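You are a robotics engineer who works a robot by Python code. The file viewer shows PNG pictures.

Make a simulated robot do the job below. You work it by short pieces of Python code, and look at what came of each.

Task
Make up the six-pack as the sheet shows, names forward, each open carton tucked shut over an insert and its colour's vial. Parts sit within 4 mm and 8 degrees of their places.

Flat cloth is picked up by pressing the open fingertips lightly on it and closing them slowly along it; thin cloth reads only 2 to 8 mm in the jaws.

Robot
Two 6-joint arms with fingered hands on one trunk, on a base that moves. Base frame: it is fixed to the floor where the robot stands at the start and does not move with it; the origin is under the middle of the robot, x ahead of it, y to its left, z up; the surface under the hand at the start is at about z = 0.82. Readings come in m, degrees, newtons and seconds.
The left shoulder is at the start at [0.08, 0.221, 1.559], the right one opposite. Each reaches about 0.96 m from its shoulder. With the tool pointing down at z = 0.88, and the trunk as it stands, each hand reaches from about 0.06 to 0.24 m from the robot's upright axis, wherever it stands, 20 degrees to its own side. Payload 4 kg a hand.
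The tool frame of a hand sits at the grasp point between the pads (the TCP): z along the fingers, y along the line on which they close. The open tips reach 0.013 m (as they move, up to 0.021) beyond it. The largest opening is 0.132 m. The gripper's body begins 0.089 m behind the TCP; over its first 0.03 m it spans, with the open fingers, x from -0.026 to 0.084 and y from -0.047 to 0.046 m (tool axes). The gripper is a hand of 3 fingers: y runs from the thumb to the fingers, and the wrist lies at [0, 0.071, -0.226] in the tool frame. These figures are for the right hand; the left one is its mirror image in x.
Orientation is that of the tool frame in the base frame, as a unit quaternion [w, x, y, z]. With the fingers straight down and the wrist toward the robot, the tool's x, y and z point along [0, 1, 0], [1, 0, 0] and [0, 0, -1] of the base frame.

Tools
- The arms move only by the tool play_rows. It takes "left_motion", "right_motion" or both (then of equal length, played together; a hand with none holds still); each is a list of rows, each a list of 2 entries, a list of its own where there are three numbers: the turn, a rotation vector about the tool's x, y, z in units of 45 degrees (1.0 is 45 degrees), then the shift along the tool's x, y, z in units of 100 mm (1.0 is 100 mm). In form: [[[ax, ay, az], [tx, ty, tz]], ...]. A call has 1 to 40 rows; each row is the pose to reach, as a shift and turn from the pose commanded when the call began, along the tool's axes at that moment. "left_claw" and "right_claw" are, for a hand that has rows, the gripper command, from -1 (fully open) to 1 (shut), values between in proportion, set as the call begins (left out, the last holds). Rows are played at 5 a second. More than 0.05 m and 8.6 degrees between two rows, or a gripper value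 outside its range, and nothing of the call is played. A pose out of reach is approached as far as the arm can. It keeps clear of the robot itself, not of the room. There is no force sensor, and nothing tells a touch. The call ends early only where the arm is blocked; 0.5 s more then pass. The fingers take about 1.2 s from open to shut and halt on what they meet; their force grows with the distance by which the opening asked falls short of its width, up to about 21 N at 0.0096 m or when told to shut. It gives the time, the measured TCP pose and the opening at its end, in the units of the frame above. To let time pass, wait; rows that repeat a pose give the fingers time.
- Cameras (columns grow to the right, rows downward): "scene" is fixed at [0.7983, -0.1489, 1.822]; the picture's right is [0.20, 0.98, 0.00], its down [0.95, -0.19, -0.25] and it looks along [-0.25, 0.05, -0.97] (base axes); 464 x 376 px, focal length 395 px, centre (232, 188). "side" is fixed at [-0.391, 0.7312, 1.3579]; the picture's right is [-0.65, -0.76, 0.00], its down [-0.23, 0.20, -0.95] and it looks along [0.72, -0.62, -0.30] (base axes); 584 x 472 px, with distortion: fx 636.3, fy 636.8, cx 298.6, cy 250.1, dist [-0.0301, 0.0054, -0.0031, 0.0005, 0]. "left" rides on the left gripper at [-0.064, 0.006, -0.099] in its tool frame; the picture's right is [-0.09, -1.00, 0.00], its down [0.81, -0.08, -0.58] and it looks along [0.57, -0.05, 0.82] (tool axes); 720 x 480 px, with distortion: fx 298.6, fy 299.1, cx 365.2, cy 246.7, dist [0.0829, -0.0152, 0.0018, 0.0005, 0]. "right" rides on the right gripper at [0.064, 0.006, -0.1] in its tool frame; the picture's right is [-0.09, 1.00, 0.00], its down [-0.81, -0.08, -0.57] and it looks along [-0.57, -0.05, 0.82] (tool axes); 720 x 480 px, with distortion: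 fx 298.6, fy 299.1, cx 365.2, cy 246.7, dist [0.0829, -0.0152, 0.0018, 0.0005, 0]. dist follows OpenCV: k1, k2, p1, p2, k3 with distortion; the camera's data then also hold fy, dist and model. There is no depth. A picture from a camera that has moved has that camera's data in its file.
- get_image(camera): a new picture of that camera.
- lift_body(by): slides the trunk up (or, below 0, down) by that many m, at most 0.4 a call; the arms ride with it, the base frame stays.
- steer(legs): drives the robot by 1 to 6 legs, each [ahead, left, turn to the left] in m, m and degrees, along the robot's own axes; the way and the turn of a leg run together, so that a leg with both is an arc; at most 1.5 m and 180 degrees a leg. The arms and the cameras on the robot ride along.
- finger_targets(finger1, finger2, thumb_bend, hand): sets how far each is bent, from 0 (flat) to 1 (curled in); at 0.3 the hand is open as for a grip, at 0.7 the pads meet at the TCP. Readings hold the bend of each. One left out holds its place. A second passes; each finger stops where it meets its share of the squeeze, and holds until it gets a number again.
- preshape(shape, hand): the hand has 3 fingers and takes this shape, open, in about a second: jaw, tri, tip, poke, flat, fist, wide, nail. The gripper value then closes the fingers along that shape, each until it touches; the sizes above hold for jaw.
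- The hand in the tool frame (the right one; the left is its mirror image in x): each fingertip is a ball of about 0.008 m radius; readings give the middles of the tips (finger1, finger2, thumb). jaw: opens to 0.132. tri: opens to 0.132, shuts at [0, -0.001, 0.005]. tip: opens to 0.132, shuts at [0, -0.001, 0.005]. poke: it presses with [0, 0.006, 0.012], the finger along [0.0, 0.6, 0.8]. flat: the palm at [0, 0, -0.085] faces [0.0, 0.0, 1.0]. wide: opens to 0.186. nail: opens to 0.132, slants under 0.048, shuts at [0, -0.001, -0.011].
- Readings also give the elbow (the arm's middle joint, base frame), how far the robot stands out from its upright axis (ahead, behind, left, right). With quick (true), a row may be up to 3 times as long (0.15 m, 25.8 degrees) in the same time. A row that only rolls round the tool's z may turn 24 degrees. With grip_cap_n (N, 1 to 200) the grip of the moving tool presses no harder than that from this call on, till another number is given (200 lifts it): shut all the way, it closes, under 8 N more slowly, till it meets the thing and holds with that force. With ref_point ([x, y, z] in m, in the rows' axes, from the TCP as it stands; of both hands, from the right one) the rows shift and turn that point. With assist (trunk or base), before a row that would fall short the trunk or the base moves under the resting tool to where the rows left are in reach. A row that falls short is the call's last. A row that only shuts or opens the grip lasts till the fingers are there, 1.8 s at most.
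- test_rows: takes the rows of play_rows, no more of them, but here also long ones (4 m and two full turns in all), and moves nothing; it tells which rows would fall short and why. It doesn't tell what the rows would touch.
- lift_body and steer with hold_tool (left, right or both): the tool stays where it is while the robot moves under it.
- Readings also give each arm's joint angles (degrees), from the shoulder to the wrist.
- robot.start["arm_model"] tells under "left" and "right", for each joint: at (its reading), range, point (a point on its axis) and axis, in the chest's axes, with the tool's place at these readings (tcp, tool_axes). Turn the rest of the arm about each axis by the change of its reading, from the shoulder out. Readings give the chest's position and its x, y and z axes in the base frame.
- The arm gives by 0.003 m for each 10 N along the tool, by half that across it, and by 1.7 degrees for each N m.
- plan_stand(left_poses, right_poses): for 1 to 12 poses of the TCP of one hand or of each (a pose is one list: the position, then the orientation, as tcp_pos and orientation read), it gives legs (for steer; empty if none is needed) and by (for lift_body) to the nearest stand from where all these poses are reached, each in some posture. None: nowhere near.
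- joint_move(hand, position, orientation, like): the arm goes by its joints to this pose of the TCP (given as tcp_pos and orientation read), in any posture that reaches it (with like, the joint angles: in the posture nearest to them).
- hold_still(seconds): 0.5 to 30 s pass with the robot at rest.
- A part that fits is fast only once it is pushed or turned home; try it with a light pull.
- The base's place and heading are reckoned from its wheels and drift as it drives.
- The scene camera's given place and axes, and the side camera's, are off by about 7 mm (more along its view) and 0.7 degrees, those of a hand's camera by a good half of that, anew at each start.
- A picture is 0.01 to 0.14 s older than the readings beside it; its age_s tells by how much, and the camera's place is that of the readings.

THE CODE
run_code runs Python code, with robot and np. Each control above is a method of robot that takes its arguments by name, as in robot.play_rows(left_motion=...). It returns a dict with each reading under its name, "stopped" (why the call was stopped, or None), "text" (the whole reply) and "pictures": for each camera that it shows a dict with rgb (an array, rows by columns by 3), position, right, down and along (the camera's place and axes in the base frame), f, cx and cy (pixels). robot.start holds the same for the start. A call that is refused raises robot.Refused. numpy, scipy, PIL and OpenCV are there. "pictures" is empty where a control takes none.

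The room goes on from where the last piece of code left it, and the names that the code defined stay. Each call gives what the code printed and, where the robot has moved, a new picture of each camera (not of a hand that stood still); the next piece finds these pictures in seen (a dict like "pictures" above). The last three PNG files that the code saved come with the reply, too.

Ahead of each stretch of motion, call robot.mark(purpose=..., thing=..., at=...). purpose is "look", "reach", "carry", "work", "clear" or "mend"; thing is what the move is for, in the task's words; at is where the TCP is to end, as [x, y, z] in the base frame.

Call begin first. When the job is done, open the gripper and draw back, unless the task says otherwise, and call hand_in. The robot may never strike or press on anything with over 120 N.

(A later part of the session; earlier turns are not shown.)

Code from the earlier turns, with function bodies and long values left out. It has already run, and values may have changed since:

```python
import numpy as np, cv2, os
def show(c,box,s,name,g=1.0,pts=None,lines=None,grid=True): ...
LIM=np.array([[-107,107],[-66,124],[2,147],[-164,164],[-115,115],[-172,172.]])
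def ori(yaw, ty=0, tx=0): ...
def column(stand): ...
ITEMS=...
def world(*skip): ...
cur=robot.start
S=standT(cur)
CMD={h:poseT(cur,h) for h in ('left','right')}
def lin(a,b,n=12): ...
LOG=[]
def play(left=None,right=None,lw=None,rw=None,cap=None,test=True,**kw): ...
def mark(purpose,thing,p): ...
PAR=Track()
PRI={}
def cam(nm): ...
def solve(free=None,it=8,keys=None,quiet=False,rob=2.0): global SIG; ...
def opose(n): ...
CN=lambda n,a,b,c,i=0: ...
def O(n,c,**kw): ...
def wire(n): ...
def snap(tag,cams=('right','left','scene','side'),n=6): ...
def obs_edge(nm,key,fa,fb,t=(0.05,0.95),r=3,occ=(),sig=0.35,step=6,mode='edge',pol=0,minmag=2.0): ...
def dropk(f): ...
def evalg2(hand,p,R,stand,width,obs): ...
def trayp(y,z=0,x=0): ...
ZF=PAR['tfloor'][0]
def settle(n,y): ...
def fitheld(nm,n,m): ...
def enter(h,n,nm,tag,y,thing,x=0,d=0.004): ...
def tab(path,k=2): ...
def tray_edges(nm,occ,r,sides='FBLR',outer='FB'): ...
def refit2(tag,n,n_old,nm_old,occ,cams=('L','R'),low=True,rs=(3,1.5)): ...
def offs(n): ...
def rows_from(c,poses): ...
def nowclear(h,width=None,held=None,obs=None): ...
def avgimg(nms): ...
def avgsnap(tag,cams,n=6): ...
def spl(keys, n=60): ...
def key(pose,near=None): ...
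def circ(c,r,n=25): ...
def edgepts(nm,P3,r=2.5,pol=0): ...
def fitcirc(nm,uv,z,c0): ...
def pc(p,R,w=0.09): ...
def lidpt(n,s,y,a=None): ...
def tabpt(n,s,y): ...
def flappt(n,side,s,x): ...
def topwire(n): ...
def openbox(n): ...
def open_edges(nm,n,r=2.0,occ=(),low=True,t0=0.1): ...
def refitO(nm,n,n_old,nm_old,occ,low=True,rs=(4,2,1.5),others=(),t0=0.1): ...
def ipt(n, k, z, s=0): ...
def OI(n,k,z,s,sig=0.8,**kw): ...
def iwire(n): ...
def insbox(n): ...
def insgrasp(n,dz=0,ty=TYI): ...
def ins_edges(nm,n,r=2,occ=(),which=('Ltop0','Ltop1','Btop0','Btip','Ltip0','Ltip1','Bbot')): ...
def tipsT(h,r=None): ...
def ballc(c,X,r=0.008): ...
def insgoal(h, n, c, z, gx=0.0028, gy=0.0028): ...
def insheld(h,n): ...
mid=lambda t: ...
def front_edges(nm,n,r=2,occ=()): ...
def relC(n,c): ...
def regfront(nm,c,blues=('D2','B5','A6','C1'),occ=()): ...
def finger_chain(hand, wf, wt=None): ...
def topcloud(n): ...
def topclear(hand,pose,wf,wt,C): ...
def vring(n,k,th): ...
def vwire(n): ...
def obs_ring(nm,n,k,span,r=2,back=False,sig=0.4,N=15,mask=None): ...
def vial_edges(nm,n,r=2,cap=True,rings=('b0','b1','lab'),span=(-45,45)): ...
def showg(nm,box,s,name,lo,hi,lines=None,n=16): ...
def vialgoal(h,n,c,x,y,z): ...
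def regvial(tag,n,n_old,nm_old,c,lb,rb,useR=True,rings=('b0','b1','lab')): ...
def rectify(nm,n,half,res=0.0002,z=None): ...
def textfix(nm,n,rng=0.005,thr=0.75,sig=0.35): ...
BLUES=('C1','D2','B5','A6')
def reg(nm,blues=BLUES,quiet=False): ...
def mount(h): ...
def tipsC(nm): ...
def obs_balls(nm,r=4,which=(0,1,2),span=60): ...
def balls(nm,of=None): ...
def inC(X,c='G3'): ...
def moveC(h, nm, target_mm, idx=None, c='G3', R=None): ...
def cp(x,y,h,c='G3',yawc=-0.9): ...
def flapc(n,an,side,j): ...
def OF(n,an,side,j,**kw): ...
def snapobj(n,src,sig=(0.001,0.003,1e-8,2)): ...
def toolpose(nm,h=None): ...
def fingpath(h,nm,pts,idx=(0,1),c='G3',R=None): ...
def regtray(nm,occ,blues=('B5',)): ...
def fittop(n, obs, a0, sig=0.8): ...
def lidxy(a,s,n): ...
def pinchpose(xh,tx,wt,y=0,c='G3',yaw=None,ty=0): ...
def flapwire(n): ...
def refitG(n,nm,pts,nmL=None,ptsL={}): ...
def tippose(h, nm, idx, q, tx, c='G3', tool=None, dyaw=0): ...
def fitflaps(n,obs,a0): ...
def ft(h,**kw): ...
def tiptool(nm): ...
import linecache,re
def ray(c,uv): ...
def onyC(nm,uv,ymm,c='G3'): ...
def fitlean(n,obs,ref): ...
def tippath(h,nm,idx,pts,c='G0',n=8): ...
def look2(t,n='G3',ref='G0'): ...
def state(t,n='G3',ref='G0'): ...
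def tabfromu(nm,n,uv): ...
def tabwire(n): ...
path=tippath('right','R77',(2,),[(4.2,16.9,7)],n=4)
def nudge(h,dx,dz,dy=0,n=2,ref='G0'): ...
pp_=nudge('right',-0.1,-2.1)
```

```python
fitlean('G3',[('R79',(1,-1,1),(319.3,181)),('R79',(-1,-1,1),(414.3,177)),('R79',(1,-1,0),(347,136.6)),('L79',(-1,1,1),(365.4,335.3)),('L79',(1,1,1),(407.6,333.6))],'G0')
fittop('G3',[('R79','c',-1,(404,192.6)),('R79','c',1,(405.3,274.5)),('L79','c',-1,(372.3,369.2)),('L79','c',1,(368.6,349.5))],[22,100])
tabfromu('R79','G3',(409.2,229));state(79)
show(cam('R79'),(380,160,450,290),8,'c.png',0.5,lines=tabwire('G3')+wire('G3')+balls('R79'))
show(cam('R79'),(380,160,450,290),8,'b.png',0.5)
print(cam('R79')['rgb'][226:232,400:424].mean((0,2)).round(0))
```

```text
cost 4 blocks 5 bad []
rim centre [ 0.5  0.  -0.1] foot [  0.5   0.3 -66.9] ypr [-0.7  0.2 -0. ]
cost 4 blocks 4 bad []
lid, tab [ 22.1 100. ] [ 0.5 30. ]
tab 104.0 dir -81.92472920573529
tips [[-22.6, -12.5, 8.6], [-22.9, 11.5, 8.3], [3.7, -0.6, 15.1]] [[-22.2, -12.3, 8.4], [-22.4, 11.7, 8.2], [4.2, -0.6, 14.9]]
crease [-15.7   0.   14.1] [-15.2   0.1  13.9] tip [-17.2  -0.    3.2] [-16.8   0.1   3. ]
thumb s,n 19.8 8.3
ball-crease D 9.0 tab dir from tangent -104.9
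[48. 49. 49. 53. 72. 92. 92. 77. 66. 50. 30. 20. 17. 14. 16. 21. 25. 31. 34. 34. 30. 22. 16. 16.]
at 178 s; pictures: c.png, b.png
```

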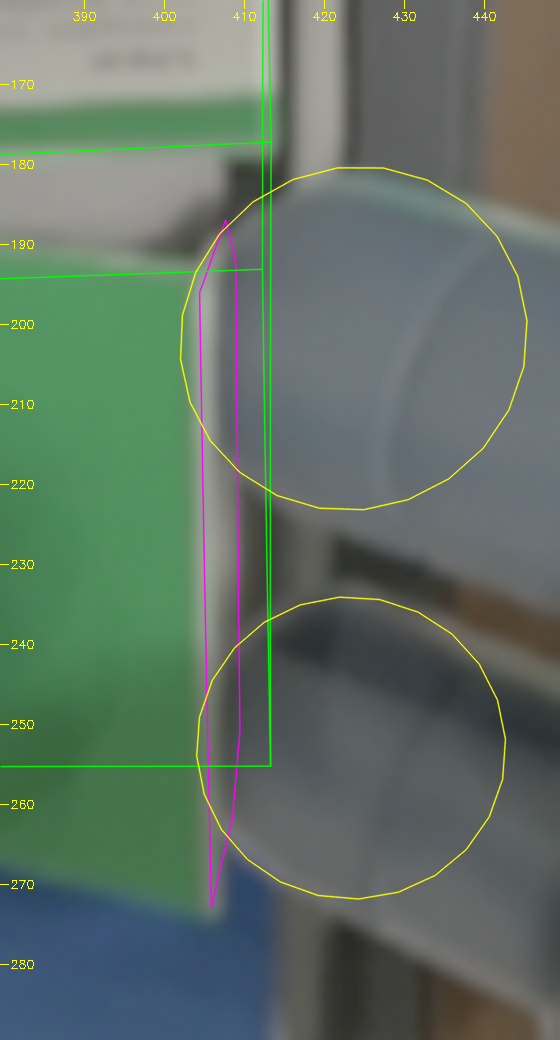

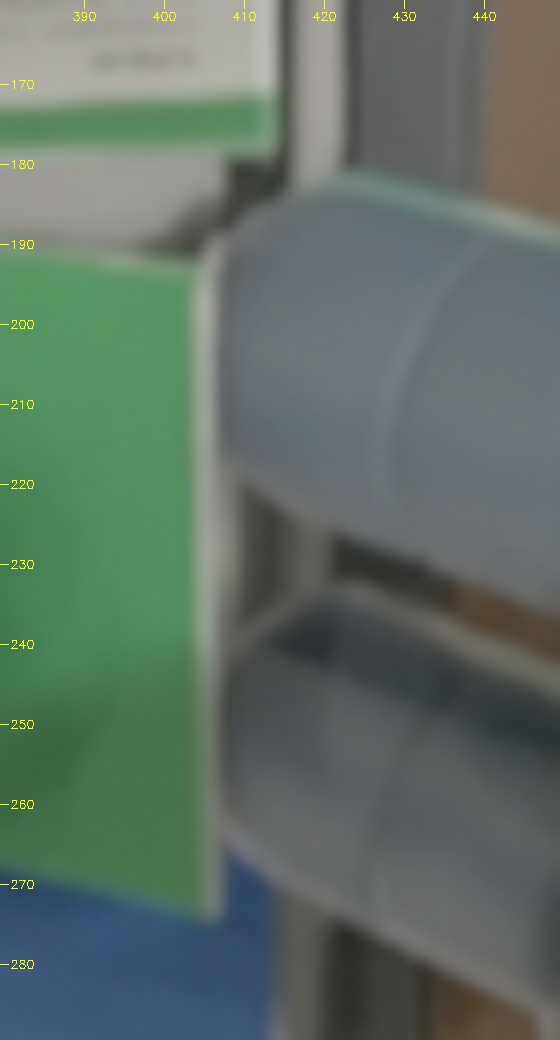

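```python
pp_=nudge('right',-0.1,-2.8,0.4,n=3)
mark('work','green carton tab',pp_[-1][0])
r=play(right=pp_,cap=8)
look2(80)
show(cam('R80'),(290,110,510,300),4.5,'c.png',0.6)
show(cam('L80'),(335,315,425,395),10,'a.png',0.6)
```

```text
t 179.2 stopped None stand [  0.0668  -0.2351 -23.8      1.5589]
  left [ 0.3635 -0.1636  0.9372] err mm [-1.5  1.4 -2.8] deg [ 0.43 -0.14  0.25] w 0.0207 q [  -8.   -45.3  123.3   -9.6  -37.8 -150.9]
  right [ 0.3541 -0.3467  0.9094] err mm [ 1.3 -0.4  0.1] deg [-0.29 -0.06  0.21] w 0.0135 q [ -55.2  -20.4  104.9  -32.1  -46.9 -134. ]
L80 4 fixes, rest mm 0.4 [-1.94  0.39  0.34 -0.    0.13 -0.02]
cost 12 blocks 8 bad []
[[-22.5 -12.    5.1]
 [-22.3  12.    4.9]
 [  3.4  -0.3  10.9]] [0.6, 0.6, 0.71] [[0.0118, 0.0237, 0.0048], [-0.0119, 0.0239, 0.0062], [0.0002, -0.0025, 0.0023]]
at 179 s; pictures: scene, right, side, c.png, a.png
```

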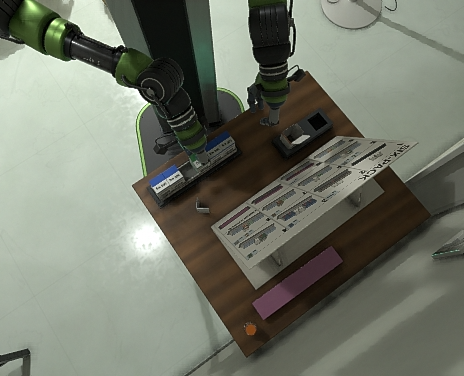

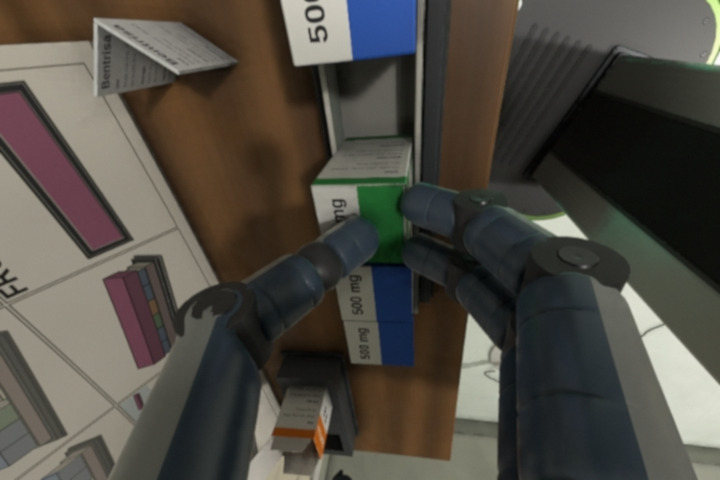

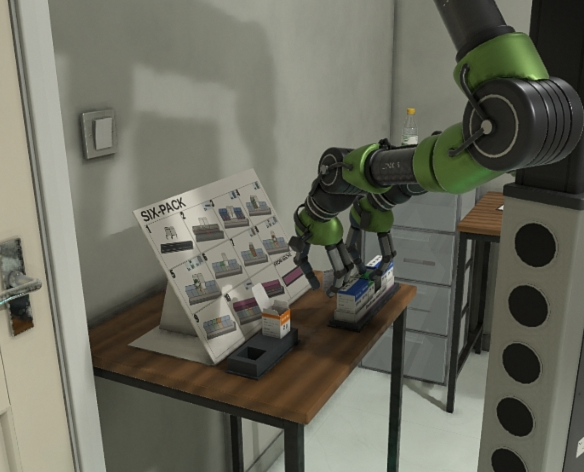

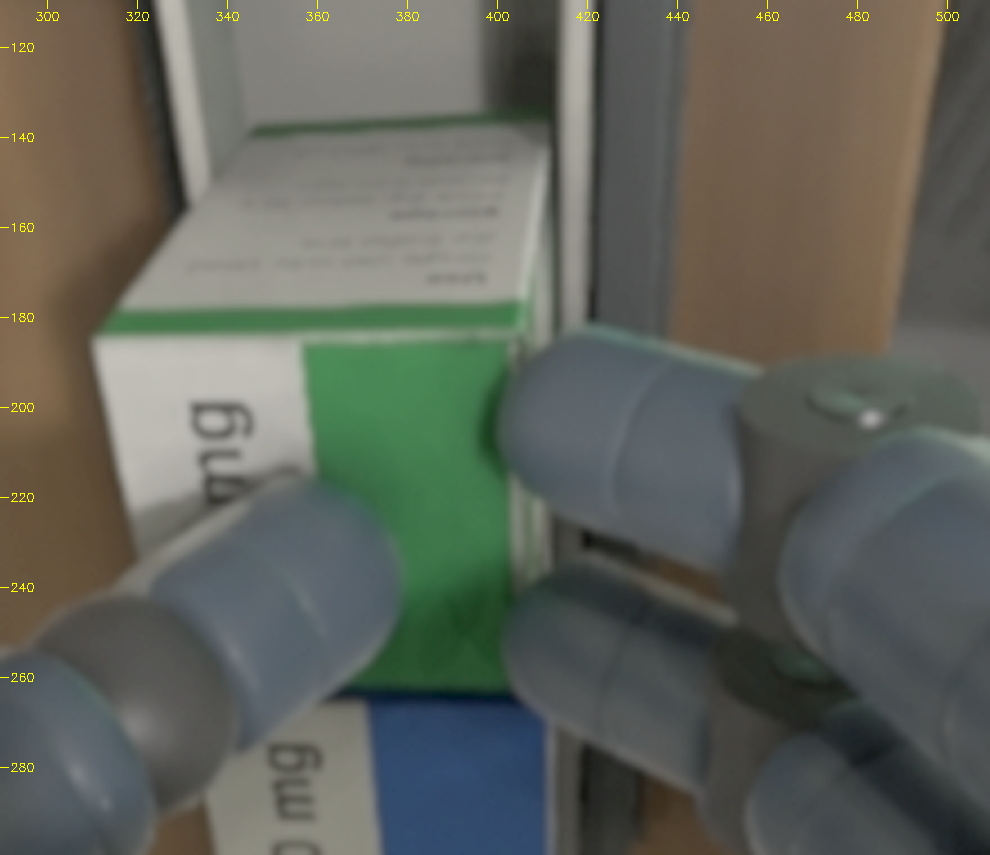

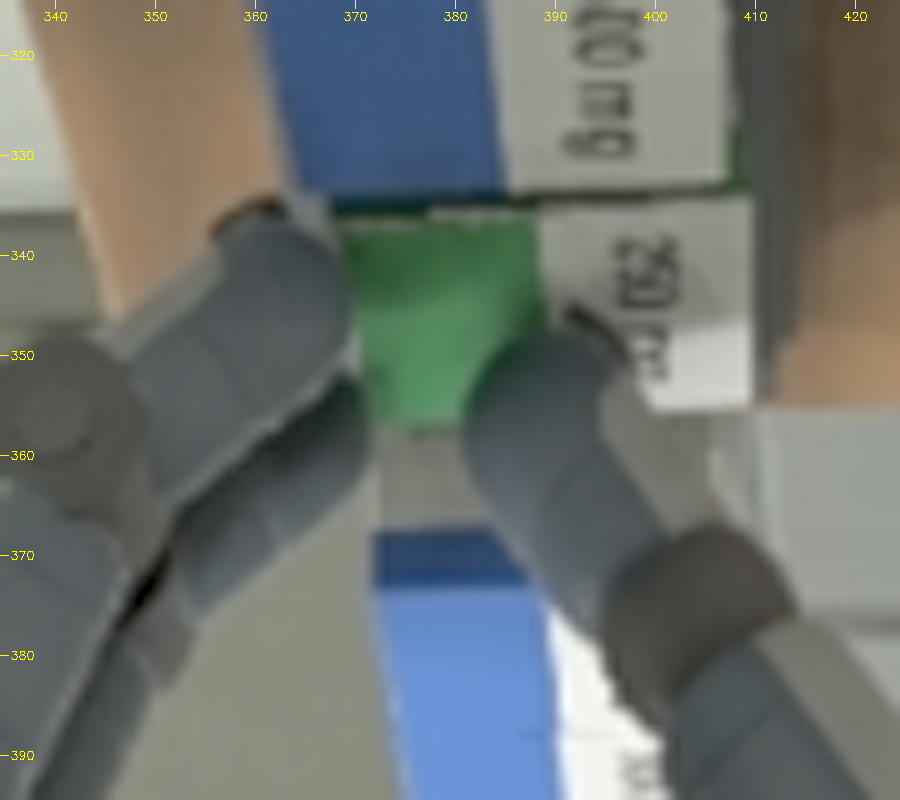

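```python
fitlean('G3',[('R80',(1,-1,1),(309.8,184)),('R80',(-1,-1,1),(406,181.5)),('R80',(1,-1,0),(345,138.2)),('L80',(-1,1,1),(367.3,335.6)),('L80',(1,1,1),(409.5,333.8))],'G0')
fittop('G3',[('R80','c',-1,(403.3,185.3)),('L80','c',1,(369,337.3))],[3,92])
state(80)
show(cam('R80'),(370,160,440,290),8,'c.png',0.6,lines=tabwire('G3')+wire('G3')+balls('R80'))
show(cam('R80'),(370,160,440,290),8,'b.png',0.6)
show(cam('L80'),(350,325,420,375),14,'a.png',0.5)
print(LOG[-1]['text'])
```

```text
cost 4 blocks 5 bad []
rim centre [2.4 0.2 0.1] foot [  0.2   0.5 -66.7] ypr [-0.6  0.2  1.9]
cost 3 blocks 2 bad []
lid, tab [ 2.7 92. ] [ 0.9 30. ]
tips [[-24.9, -12.3, 4.2], [-25.0, 11.7, 4.0], [0.6, -0.4, 10.8]] [[-22.5, -12.0, 5.1], [-22.3, 12.0, 4.9], [3.4, -0.3, 10.9]]
crease [-18.4  -0.    1.8] [-15.9   0.3   2.5] tip [-18.5   0.   -9.2] [-16.4   0.3  -8.5]
thumb s,n 18.8 9.9
ball-crease D 7.0 tab dir from tangent -70.8
time: 179.2
left_tcp_pos: [0.3986, -0.0023, 0.9372]
left_orientation: [0.052, 0.775, -0.626, 0.065]
left_width: 0.0207
left_shape: jaw
left_bend: [0.63, 0.64, 0.64]
left_fingertips: [[-0.0127, 0.0199, 0.006], [0.0124, 0.019, 0.0041], [-0.0003, -0.0195, 0.0045]]
left_joint angles: [-8.0, -45.3, 0.0, 123.3, -9.6, -37.8, -150.9]
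left_elbow: [-0.0017, 0.0653, 1.2682]
right_tcp_pos: [0.4642, -0.1735, 0.9094]
right_orientation: [-0.05, 0.833, -0.549, 0.036]
right_width: 0.0135
right_shape: fingers
right_bend: [0.6, 0.6, 0.71]
right_fingertips: [[0.0118, 0.0237, 0.0048], [-0.0119, 0.0239, 0.0062], [0.0002, -0.0025, 0.0023]]
right_joint angles: [-55.2, -20.4, 0.0, 104.9, -32.1, -46.9, -134.0]
right_elbow: [0.1811, -0.4909, 1.1932]
right joints allow a turn about the tool's z of: [110.0, -20.0]
trunk travel left (down, up): [-0.812, 0.028]
robot x, y, heading: [0.1563, -0.1879, 0.1]
stands out: [0.355, 0.29, 0.311, 0.372]
chest position: [0.1557, -0.1886, 1.5589]
chest axes: [[1.0, -0.0025, -0.0001], [0.0025, 1.0, -0.0002], [0.0001, 0.0002, 1.0]]
at 179 s; pictures: c.png, b.png, a.png
```

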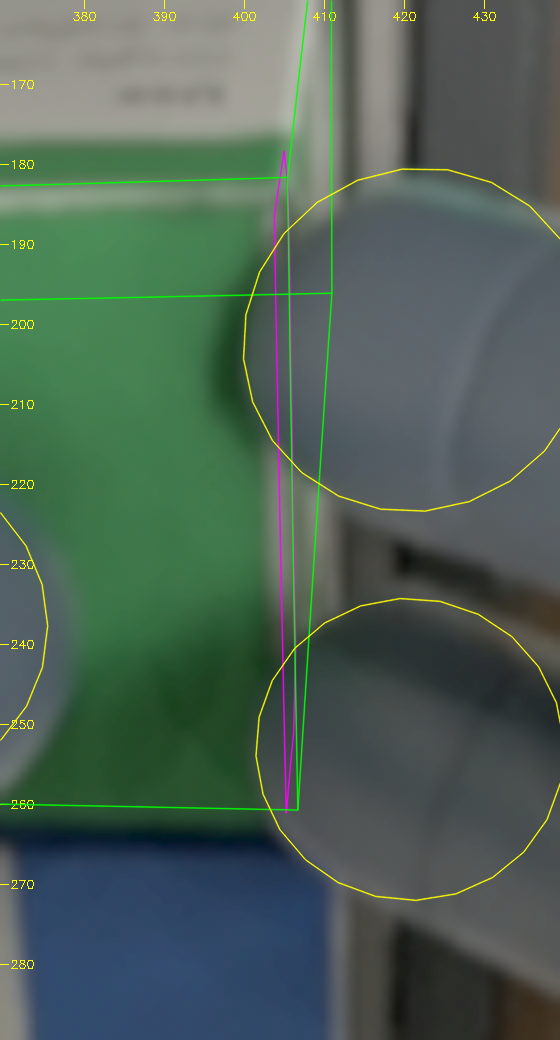

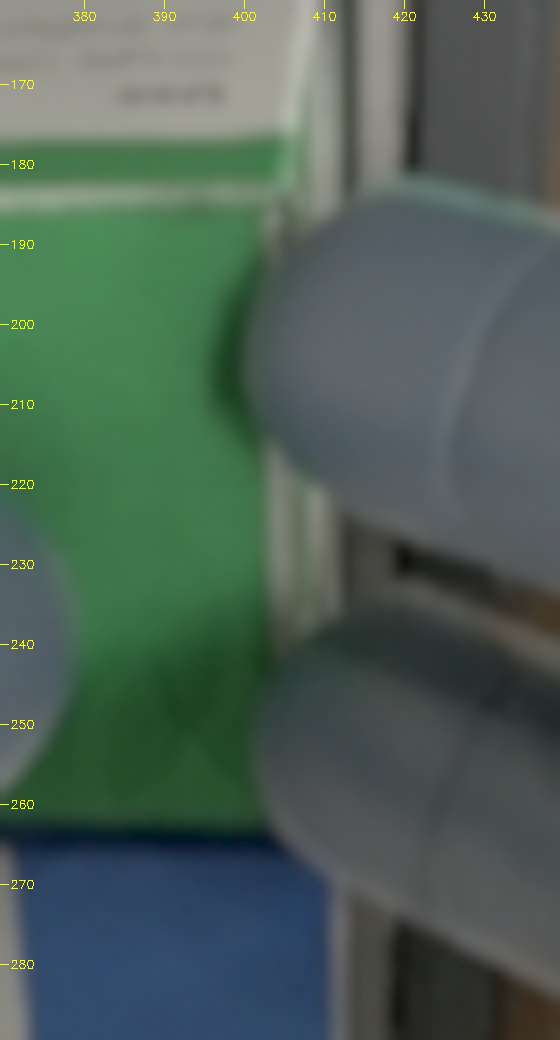

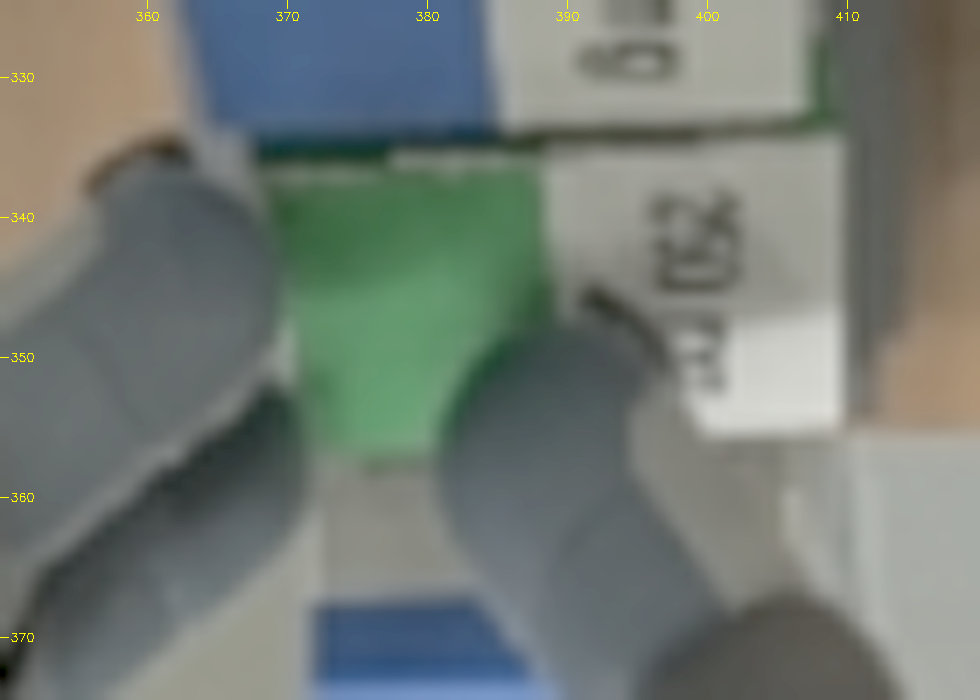

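```python
P_=[CMD['right']]+[tippose('right','R80',(2,),q,5,'G0') for q in ([-1,-1.5,10.9],[-3.5,-3,9.8],[-3.5,-3,8.0],[-3.5,-3,7.6],[-3.5,-1.2,7.7],[-3.5,0.6,7.8])]
mark('work','green carton lid',P_[-1][0])
r=play(right=P_[1:],cap=8)
look2(81)
show(cam('R81'),(270,110,490,300),4.5,'c.png',0.6)
show(cam('L81'),(335,315,425,395),10,'a.png',0.6)
```

```text
t 181.0 stopped None stand [  0.0668  -0.2351 -23.8      1.5589]
  left [ 0.3632 -0.1637  0.9372] err mm [-1.8  1.3 -2.8] deg [ 0.43 -0.14  0.16] w 0.0207 q [  -8.   -45.3  123.3   -9.6  -37.8 -150.9]
  right [ 0.3471 -0.3462  0.9074] err mm [ 1.1 -0.8  1.1] deg [-0.28 -0.4   0.02] w 0.0147 q [ -55.2  -20.4  105.2  -30.4  -48.4 -135.3]
L81 4 fixes, rest mm 0.4 [-0.55  0.09  0.23 -0.02  0.04 -0.01]
cost 75 blocks 7 bad [(('R81', ('C1', 'txt', 1)), array([-10.9,  -0.4])), (('R81', ('D2', 'txt', 0)), array([-11.7,   0.2])), (('R81', ('T', 'F', 1, 'wall')), 2.6)]
[[-31.7 -12.4   5.1]
 [-33.6  11.6   4.8]
 [ -5.8  -0.7  11. ]] [0.6, 0.6, 0.73] [[0.0118, 0.0237, 0.0048], [-0.0121, 0.0259, 0.0056], [0.0004, -0.0025, 0.0014]]
at 181 s; pictures: scene, right, side, c.png, a.png
```

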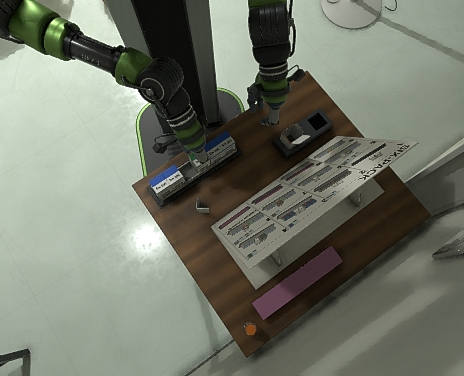

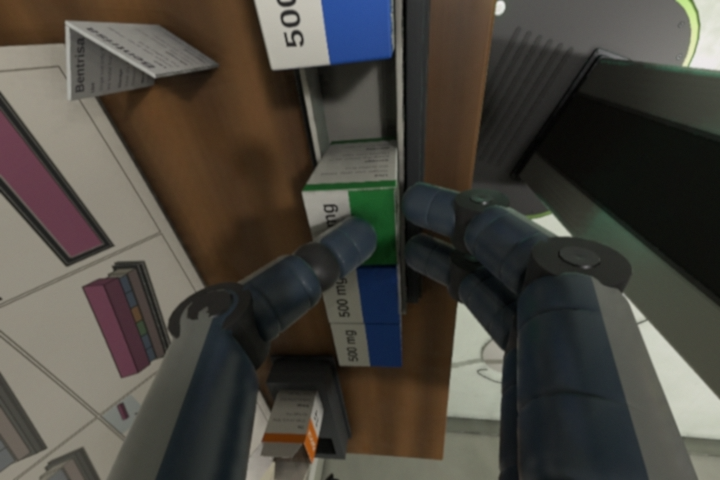

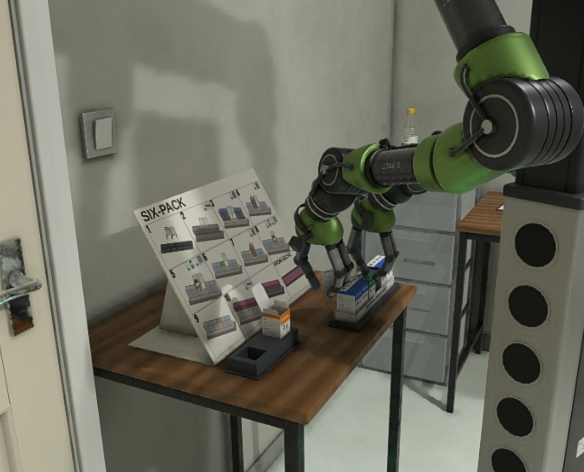

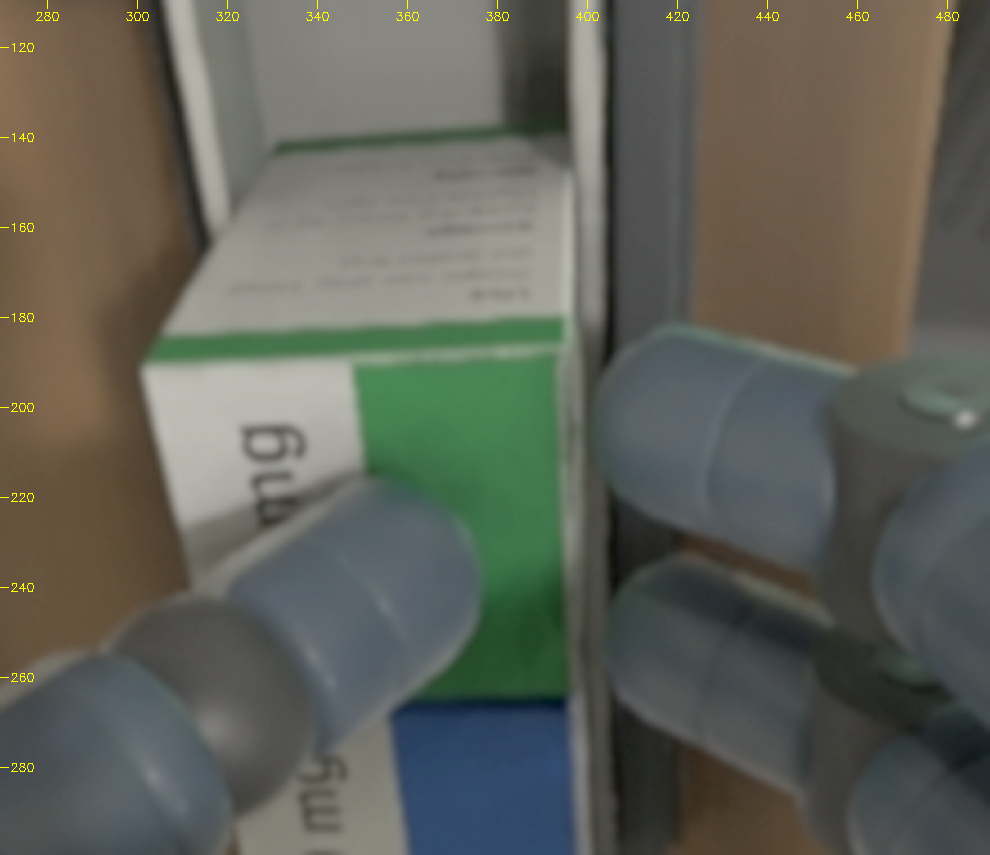

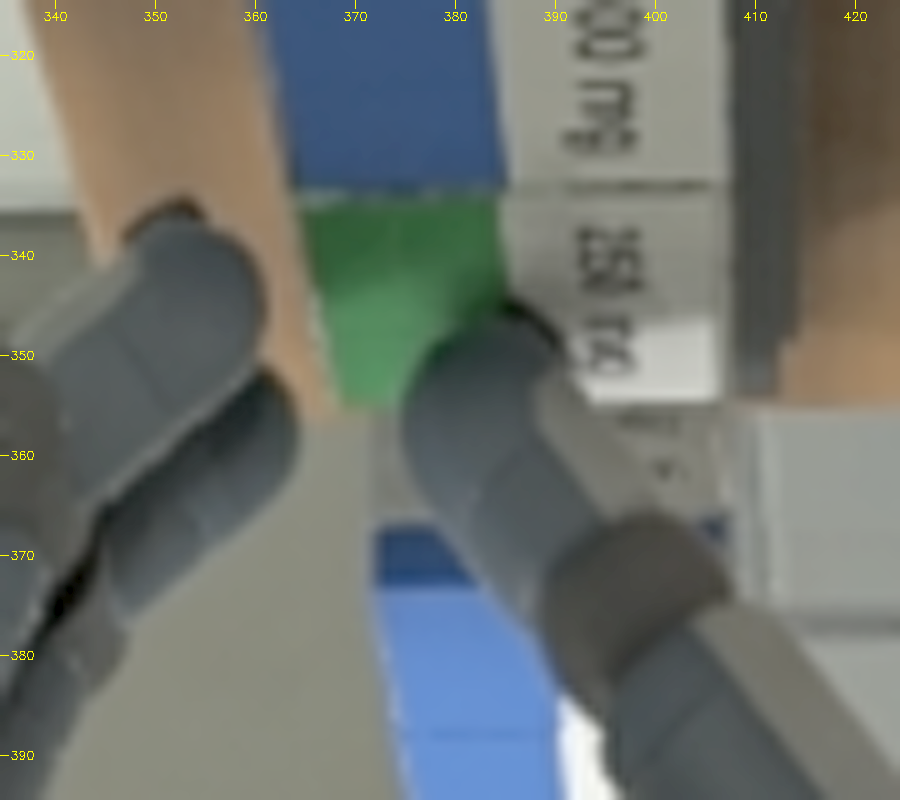

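```python
print(PAR['n_R81'],PAR['n_R80'])
show(cam('R81'),(230,0,520,400),2.6,'c.png',0.6,lines=sum([wire(o) for o in ('T','B5','C1','D2','G0')],[]))
```

```text
[ 0.0006 -0.0001 -0.0007 -0.0173 -0.0562  0.0039] [-0.0009  0.0002 -0.0004  0.0847  0.0197  0.1082]
at 181 s; pictures: c.png
```

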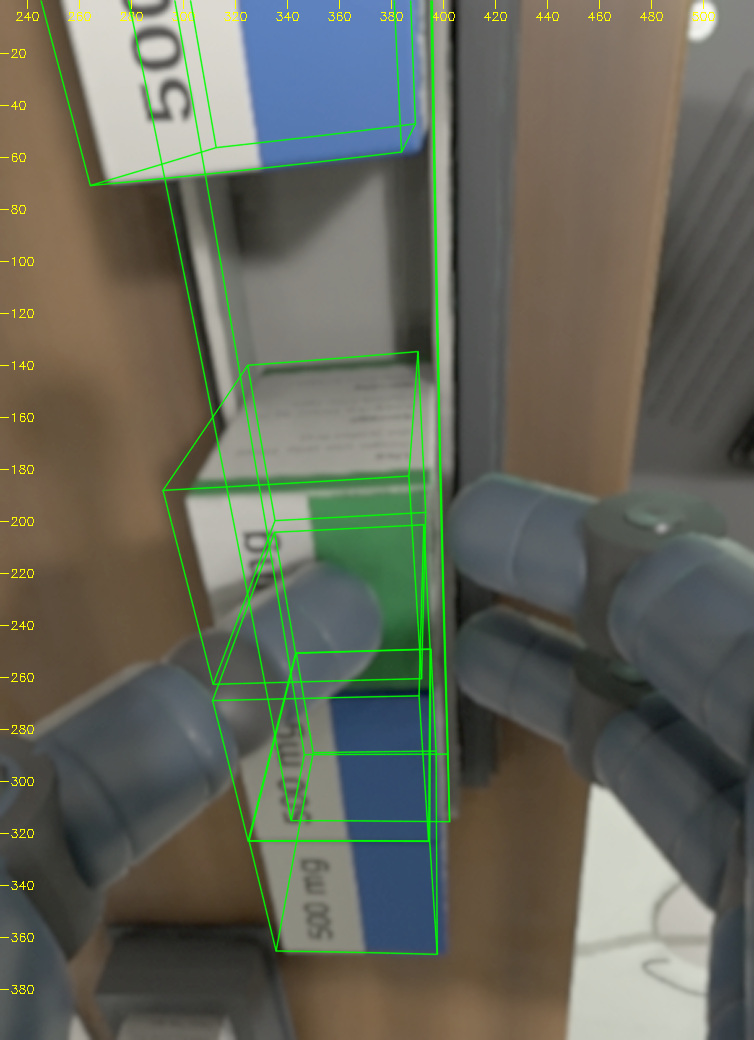

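```python
def regboth(nm,occ):
    dropk(lambda k:k[0]==nm);PAR['n_'+nm][:]=0
    reg(nm,quiet=True)
    for rr_ in (2.5,2):
        [textfix(nm,o) for o in BLUES];tray_edges(nm,list(occ)+list(BLUES),rr_)
        obs_edge(nm,('B5','ty',1),CN('B5',-1,1,1),CN('B5',1,1,1),r=rr_+1)
        solve(free=['n_'+nm],keys=lambda k:k[0]==nm,quiet=rr_>2)
    print(nm,(PAR['n_'+nm]*[1e3,1e3,1e3,1,1,1]).round(2))
def look2(t,n='G3',ref='G0',blues=('C1','D2')):
    snap(t,('right','left'))
    reg('L%d'%t,blues);regboth('R%d'%t,[n])
    print(inC(tipsC('R%d'%t),ref),cur['right_bend'],cur['right_fingertips'])
regboth('R81',['G3'])
print(inC(tipsC('R81'),'G0'))
PRI['o_G3'][1][4]=3
def fitlean(n,obs,ref,roll=0.3):
    dropk(lambda k:k[1]==n and k[0] in {o[0] for o in obs})
    keys=[]
    for nm,c,uv in obs: O(n,c,**{nm:uv});keys.append((nm,n,c))
    PRI['o_'+n][0][:]=PAR['o_'+ref];PRI['o_'+n][1][:]=[0.001,0.003,0.0007,1.5,roll,4]
    solve(free=['o_'+n],keys=lambda k:k in keys);p,R=opose(n)
    print('rim centre',inC(p+R@[0,0,0.0668],ref),'foot',inC(p,ref),'ypr',PAR['o_'+n][3:].round(1))
fitlean('G3',[('R81',(1,-1,1),(300.8,190.4)),('R81',(-1,-1,1),(396,185)),('R81',(1,-1,0),(331,141.5)),('L81',(-1,1,1),(364.3,334)),('L81',(1,1,1),(406.4,333.3)),('L81',(1,-1,1),(406.5,354.5))],'G0',3)
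fittop('G3',[('R81','c',-1,(394,187.6)),('L81','c',-1,(368.3,355.3))],[1,92])
show(cam('R81'),(270,110,490,300),4.5,'c.png',0.6,lines=sum([wire(o) for o in ('D2','G3')],[])+balls('R81'))
show(cam('L81'),(335,315,425,395),10,'a.png',0.6,lines=sum([wire(o) for o in ('D2','G3')],[])+balls('L81','R81'))
```

```text
cost 13 blocks 7 bad []
R81 [-1.46 -0.28 -0.18  0.05  0.04  0.09]
[[-29.4 -12.4   4.8]
 [-31.3  11.6   4.4]
 [ -3.5  -0.7  10.7]]
cost 4 blocks 6 bad []
rim centre [-0.9  1.1 -0. ] foot [ -0.5   1.2 -66.8] ypr [-0.9  0.1 -0.3]
cost 0 blocks 2 bad []
lid, tab [ 1.6 92. ] [ 0.8 30. ]
at 181 s; pictures: c.png, a.png
```

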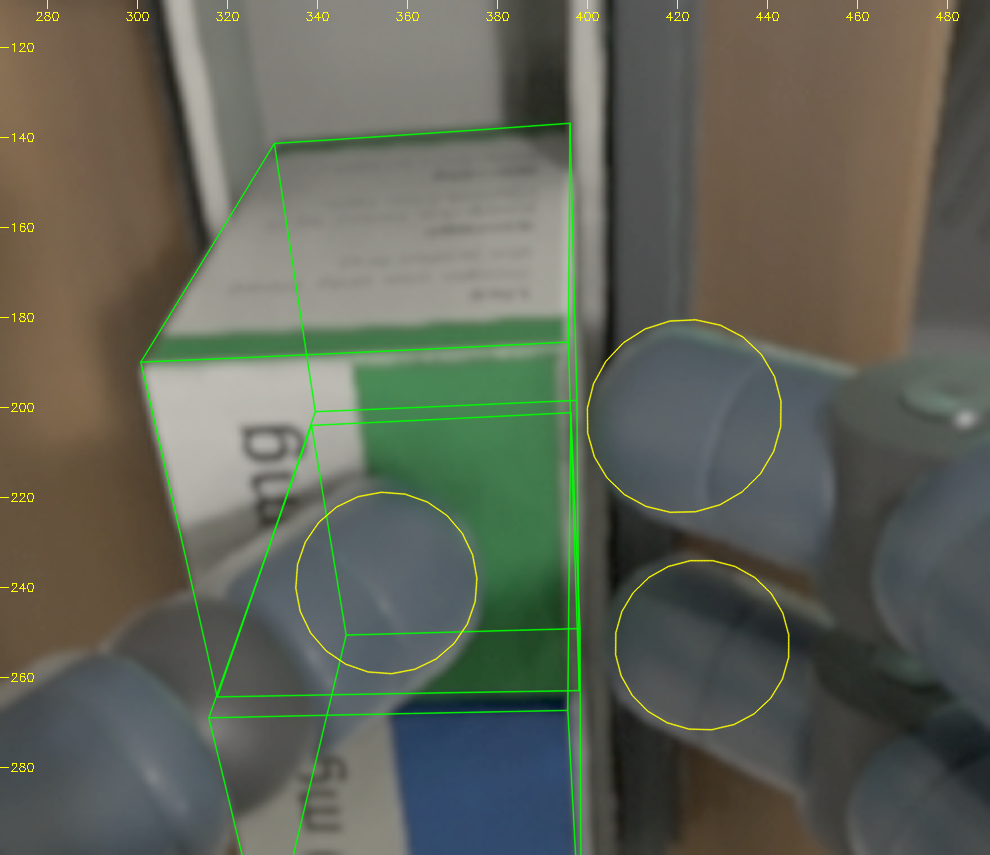

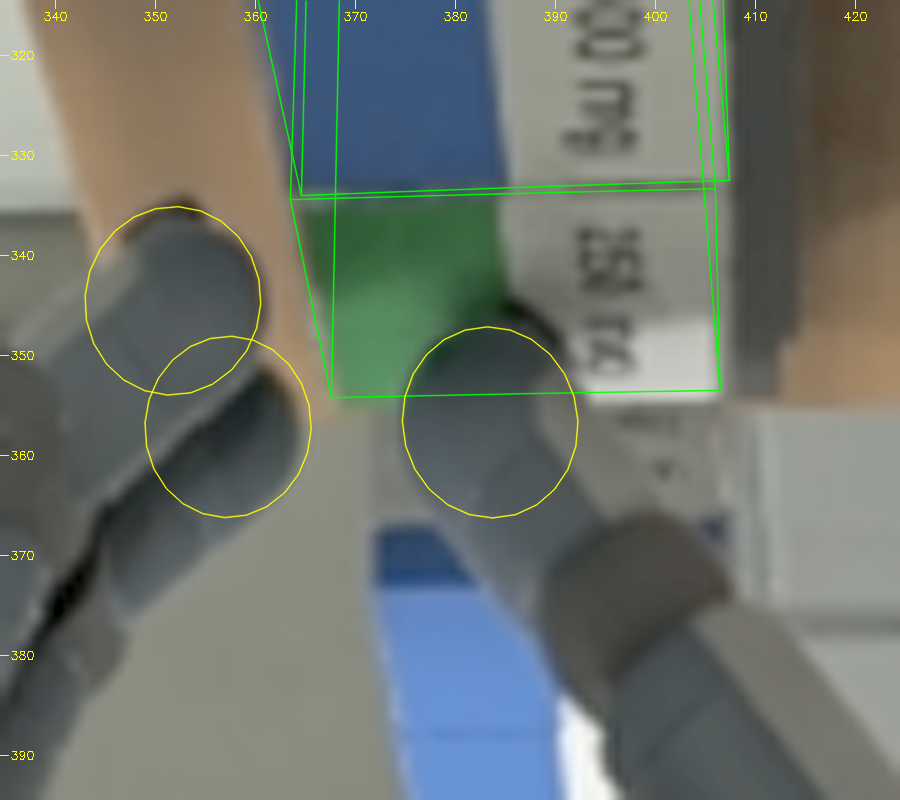

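```python
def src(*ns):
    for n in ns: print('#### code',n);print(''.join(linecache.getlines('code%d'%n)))
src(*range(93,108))
```

```text
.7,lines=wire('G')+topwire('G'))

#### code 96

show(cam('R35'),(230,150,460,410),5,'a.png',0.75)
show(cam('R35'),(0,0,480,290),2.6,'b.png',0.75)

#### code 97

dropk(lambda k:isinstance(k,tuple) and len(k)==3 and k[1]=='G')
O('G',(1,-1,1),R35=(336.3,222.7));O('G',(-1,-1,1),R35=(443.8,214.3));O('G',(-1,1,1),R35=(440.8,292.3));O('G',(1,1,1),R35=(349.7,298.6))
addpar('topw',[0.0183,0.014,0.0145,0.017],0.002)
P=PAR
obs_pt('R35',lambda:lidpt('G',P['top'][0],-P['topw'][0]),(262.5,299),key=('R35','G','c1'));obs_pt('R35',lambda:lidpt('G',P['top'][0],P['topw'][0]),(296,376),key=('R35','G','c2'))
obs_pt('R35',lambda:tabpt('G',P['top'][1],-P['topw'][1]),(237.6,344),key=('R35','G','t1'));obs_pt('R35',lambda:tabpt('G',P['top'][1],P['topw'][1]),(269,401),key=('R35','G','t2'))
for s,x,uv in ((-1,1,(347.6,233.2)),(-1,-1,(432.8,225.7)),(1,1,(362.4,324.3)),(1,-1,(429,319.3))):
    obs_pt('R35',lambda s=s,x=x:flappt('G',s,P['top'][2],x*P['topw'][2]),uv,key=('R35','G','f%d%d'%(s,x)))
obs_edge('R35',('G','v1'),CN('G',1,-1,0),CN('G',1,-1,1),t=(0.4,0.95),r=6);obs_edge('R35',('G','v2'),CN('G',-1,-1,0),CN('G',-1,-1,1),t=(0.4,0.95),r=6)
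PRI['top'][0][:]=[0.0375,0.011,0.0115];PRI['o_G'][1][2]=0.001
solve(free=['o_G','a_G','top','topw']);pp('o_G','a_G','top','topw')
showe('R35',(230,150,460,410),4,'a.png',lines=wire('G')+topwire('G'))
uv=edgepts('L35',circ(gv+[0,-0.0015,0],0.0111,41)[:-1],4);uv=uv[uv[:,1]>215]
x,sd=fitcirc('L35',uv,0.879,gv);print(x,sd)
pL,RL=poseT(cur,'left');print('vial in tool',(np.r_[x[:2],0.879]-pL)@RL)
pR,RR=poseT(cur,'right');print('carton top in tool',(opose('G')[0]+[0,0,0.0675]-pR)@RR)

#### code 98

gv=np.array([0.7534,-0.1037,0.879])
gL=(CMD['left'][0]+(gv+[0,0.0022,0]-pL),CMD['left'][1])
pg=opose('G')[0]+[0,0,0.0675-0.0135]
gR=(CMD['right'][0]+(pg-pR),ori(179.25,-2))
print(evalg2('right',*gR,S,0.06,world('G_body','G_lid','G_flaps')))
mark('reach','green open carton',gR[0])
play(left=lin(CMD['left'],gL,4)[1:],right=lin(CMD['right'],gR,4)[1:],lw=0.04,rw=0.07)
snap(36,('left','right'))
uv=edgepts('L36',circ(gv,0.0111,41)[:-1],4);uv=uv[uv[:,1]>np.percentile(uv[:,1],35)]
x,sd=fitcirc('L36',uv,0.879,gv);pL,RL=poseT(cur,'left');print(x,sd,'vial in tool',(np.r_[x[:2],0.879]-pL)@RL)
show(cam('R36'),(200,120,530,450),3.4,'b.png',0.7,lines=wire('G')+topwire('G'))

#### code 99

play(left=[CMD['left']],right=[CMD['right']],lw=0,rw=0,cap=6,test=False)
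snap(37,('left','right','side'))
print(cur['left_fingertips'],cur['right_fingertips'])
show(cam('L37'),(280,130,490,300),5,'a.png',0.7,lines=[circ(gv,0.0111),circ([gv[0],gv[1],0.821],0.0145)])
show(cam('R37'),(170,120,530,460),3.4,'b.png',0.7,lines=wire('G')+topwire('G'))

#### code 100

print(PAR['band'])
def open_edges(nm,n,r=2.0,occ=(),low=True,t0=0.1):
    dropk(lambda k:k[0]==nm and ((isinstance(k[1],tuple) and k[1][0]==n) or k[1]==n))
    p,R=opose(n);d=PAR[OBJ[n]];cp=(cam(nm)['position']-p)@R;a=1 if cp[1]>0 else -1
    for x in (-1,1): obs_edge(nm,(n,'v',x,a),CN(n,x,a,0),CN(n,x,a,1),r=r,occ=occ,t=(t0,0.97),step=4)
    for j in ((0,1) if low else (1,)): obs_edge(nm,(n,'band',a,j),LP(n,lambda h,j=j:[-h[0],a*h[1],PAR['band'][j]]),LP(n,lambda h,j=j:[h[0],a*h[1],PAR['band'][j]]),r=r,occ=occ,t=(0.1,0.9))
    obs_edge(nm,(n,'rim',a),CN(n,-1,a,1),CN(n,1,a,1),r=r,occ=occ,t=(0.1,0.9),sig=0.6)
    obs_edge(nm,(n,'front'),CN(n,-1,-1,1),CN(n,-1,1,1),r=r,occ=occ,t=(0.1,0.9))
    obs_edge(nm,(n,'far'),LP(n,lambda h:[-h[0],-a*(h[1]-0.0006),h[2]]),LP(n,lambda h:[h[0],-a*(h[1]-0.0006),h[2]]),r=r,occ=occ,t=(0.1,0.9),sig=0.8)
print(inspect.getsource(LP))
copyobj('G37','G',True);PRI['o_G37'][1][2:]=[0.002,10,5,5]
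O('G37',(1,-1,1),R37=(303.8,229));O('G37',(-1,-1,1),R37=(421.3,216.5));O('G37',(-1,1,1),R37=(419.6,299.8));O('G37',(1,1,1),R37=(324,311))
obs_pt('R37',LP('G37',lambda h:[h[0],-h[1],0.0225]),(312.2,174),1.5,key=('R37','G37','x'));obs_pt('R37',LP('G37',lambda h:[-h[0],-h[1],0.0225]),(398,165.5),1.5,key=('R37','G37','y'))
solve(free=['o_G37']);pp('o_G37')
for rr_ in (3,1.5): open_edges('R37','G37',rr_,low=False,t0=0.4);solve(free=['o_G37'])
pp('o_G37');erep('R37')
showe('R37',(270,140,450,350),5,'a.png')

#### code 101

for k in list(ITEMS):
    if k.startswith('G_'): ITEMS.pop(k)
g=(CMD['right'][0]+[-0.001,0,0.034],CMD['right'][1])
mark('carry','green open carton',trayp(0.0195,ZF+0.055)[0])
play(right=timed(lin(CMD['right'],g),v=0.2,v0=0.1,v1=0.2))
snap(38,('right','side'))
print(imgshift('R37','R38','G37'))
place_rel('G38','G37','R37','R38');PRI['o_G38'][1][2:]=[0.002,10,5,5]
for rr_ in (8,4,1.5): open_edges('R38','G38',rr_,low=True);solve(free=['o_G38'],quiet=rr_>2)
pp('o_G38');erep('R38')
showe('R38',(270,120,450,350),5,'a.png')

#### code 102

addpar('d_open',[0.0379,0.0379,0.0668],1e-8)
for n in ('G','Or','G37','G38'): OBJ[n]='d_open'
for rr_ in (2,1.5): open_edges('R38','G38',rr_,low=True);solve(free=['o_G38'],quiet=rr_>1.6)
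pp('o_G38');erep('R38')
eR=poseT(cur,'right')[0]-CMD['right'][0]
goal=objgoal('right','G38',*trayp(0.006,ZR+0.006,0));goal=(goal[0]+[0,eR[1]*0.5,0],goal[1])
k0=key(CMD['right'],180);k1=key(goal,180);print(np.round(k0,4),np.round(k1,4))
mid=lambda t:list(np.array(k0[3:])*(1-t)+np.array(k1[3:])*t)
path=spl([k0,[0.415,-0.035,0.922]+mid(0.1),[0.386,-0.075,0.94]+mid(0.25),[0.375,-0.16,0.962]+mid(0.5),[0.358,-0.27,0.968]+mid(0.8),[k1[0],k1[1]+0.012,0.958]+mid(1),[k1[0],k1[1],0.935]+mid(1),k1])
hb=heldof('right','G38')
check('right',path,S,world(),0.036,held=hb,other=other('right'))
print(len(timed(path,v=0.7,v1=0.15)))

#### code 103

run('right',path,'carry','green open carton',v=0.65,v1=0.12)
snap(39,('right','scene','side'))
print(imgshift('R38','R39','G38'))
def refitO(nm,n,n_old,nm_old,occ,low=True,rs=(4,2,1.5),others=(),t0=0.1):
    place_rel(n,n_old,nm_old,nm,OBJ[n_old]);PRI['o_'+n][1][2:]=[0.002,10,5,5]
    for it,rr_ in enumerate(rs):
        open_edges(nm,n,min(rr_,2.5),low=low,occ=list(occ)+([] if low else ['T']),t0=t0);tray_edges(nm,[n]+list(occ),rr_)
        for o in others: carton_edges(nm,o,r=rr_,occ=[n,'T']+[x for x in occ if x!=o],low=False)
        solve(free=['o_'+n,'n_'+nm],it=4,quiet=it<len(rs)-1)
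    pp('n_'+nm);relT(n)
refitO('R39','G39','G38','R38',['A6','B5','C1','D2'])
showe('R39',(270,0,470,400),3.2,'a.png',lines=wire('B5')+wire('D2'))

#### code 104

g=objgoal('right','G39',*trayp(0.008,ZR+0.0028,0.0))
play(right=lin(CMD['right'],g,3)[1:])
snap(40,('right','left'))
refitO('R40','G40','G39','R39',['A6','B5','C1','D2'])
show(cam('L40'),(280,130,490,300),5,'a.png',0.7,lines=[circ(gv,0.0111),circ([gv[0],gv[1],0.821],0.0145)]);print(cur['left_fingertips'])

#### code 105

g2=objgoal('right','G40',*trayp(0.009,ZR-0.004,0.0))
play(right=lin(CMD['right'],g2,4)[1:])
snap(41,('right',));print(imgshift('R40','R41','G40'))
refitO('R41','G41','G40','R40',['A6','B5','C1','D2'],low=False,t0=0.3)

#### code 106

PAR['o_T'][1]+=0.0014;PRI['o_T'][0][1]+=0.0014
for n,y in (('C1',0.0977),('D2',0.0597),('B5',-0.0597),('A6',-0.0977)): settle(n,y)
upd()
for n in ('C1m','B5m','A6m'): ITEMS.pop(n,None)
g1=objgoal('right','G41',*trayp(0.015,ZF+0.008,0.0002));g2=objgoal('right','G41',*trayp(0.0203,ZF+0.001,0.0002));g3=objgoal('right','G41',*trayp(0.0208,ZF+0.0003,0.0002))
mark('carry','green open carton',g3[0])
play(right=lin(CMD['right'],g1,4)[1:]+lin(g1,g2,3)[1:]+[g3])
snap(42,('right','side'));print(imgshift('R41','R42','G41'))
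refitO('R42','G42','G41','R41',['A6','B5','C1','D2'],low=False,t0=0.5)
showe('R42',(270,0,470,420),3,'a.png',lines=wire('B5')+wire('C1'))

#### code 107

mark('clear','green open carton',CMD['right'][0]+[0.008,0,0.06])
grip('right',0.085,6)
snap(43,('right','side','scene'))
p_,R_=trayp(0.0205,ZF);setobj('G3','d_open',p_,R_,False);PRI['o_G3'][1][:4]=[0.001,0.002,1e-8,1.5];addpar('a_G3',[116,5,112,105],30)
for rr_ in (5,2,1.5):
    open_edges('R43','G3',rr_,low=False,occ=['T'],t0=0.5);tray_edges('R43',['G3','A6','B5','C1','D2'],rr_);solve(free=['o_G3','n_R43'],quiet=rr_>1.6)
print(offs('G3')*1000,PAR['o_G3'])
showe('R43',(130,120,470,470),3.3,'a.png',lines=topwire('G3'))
at 181 s; pictures: none, as the robot has not moved
```

```python
PAR['a_G3'][:]=[1,92,0,0]
for k in ('G3_flaps','G3_lid'): ITEMS.pop(k,None)
ITEMS['G3_body']=openbox('G3')['G3_body']
print(LIM, PAR['a_Or'], opose('Or')[0], PAR['o_Or'], PAR['o_I2'])
W={**world(),'col':column(S)}
def ev(h,p,R,w,skip=()):
    d,near,q=evalg2(h,np.array(p),R,S,w,{k:v for k,v in {**world(),'col':column(S)}.items() if k not in skip});return (near,q)
po=opose('Or')[0]+[0,0,0.0668-0.0135]
p4=trayp(-0.0194,ZF+0.0668-0.0135)[0]
for ty in (0,-5,-10,-15):
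    print('L ty',ty,ev('left',po,ori(178.7,ty),0.07,('Or_body','Or_lid','Or_flaps')))
    for dz in (0,0.075): print('   slot4',dz,ev('left',p4+[0,0,dz],ori(179.1,ty),0.036))
for ty in (0,-7,7):
    g=insgrasp('I2',ty=ty);print('I2 right',ty,g[0],ev('right',*g,0.025,('I2L',)))
    print('I2 left',ty,ev('left',*g,0.025,('I2L',)))
```

```text
[[-107.  107.]
 [ -66.  124.]
 [   2.  147.]
 [-164.  164.]
 [-115.  115.]
 [-172.  172.]] [116.   3. 115. 115.] [ 0.4394 -0.1189  0.8249] [ 0.4394 -0.1189  0.004  -1.297   0.      0.    ] [   0.4499   -0.4238    0.     -126.4758    0.        0.    ]
L ty 0 ({'sheet': (0.029, 24), 'nest': (0.022, 19), 'col': (0.016, 37)}, array([   3.,  -34.,  109.,  -19.,  -39., -150.]))
   slot4 0 ({'T': (0.016, 19), 'B5': (0.004, 14), 'G3_body': (0.002, 19)}, array([-57.,  -9.,  92., -40., -79., -94.]))
   slot4 0.075 ({}, array([ -57.,  -10.,  106.,  -39.,  -89., -102.]))
L ty -5 ({'sheet': (0.029, 24), 'nest': (0.021, 14)}, array([  -4.,  -33.,  109.,  -29.,  -45., -141.]))
   slot4 0 ({'T': (0.015, 14), 'B5': (0.004, 14), 'G3_body': (0.001, 19)}, array([-58.,  -6.,  89., -40., -83., -97.]))
   slot4 0.075 ({}, array([ -58.,   -7.,  103.,  -40.,  -93., -105.]))
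L ty -10 ({'sheet': (0.029, 24), 'nest': (0.02, 14)}, array([ -10.,  -31.,  108.,  -36.,  -51., -135.]))
   slot4 0 ({'jig': (0.034, 14), 'T': (0.014, 14), 'B5': (0.005, 14), 'G3_body': (0.001, 19)}, array([-58.,  -3.,  86., -41., -87., -99.]))
   slot4 0.075 ({}, array([ -58.,   -4.,  100.,  -41.,  -96., -107.]))
L ty -15 ({'sheet': (0.029, 24), 'nest': (0.019, 14)}, array([ -15.,  -29.,  106.,  -41.,  -57., -131.]))
   slot4 0 ({'jig': (0.033, 14), 'T': (0.014, 14), 'B5': (0.005, 14), 'G3_body': (0.001, 19)}, array([ -59.,    1.,   81.,  -41.,  -90., -101.]))
   slot4 0.075 ({}, array([ -59.,   -1.,   96.,  -42., -100., -110.]))
I2 right 0 [ 0.4584 -0.411   0.8713] ({'sheet': (0.019, 13), 'I2B': (0.006, 24)}, array([ -26.,   15.,   62.,   25., -109.,   40.]))
I2 left 0 ({'sheet': (0.019, 13), 'I2B': (0.006, 24)}, array([ -30.,   19.,   57.,   12., -114.,   18.]))
I2 right -7 [ 0.4584 -0.411   0.8713] ({'sheet': (0.018, 13), 'I2B': (0.005, 24)}, array([ -28.,   19.,   57.,   22., -110.,   45.]))
I2 left -7 ({'sheet': (0.018, 13), 'I2B': (0.005, 24)}, array([ -27.,   17.,   59.,   16., -114.,   13.]))
I2 right 7 [ 0.4584 -0.411   0.8713] ({'sheet': (0.021, 13), 'I2B': (0.006, 24)}, array([ -23.,   12.,   66.,   28., -108.,   35.]))
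I2 left 7 ({'sheet': (0.021, 13), 'I2B': (0.006, 24)}, array([ -33.,   21.,   54.,    8., -114.,   23.]))
at 181 s; pictures: none, as the robot has not moved
```

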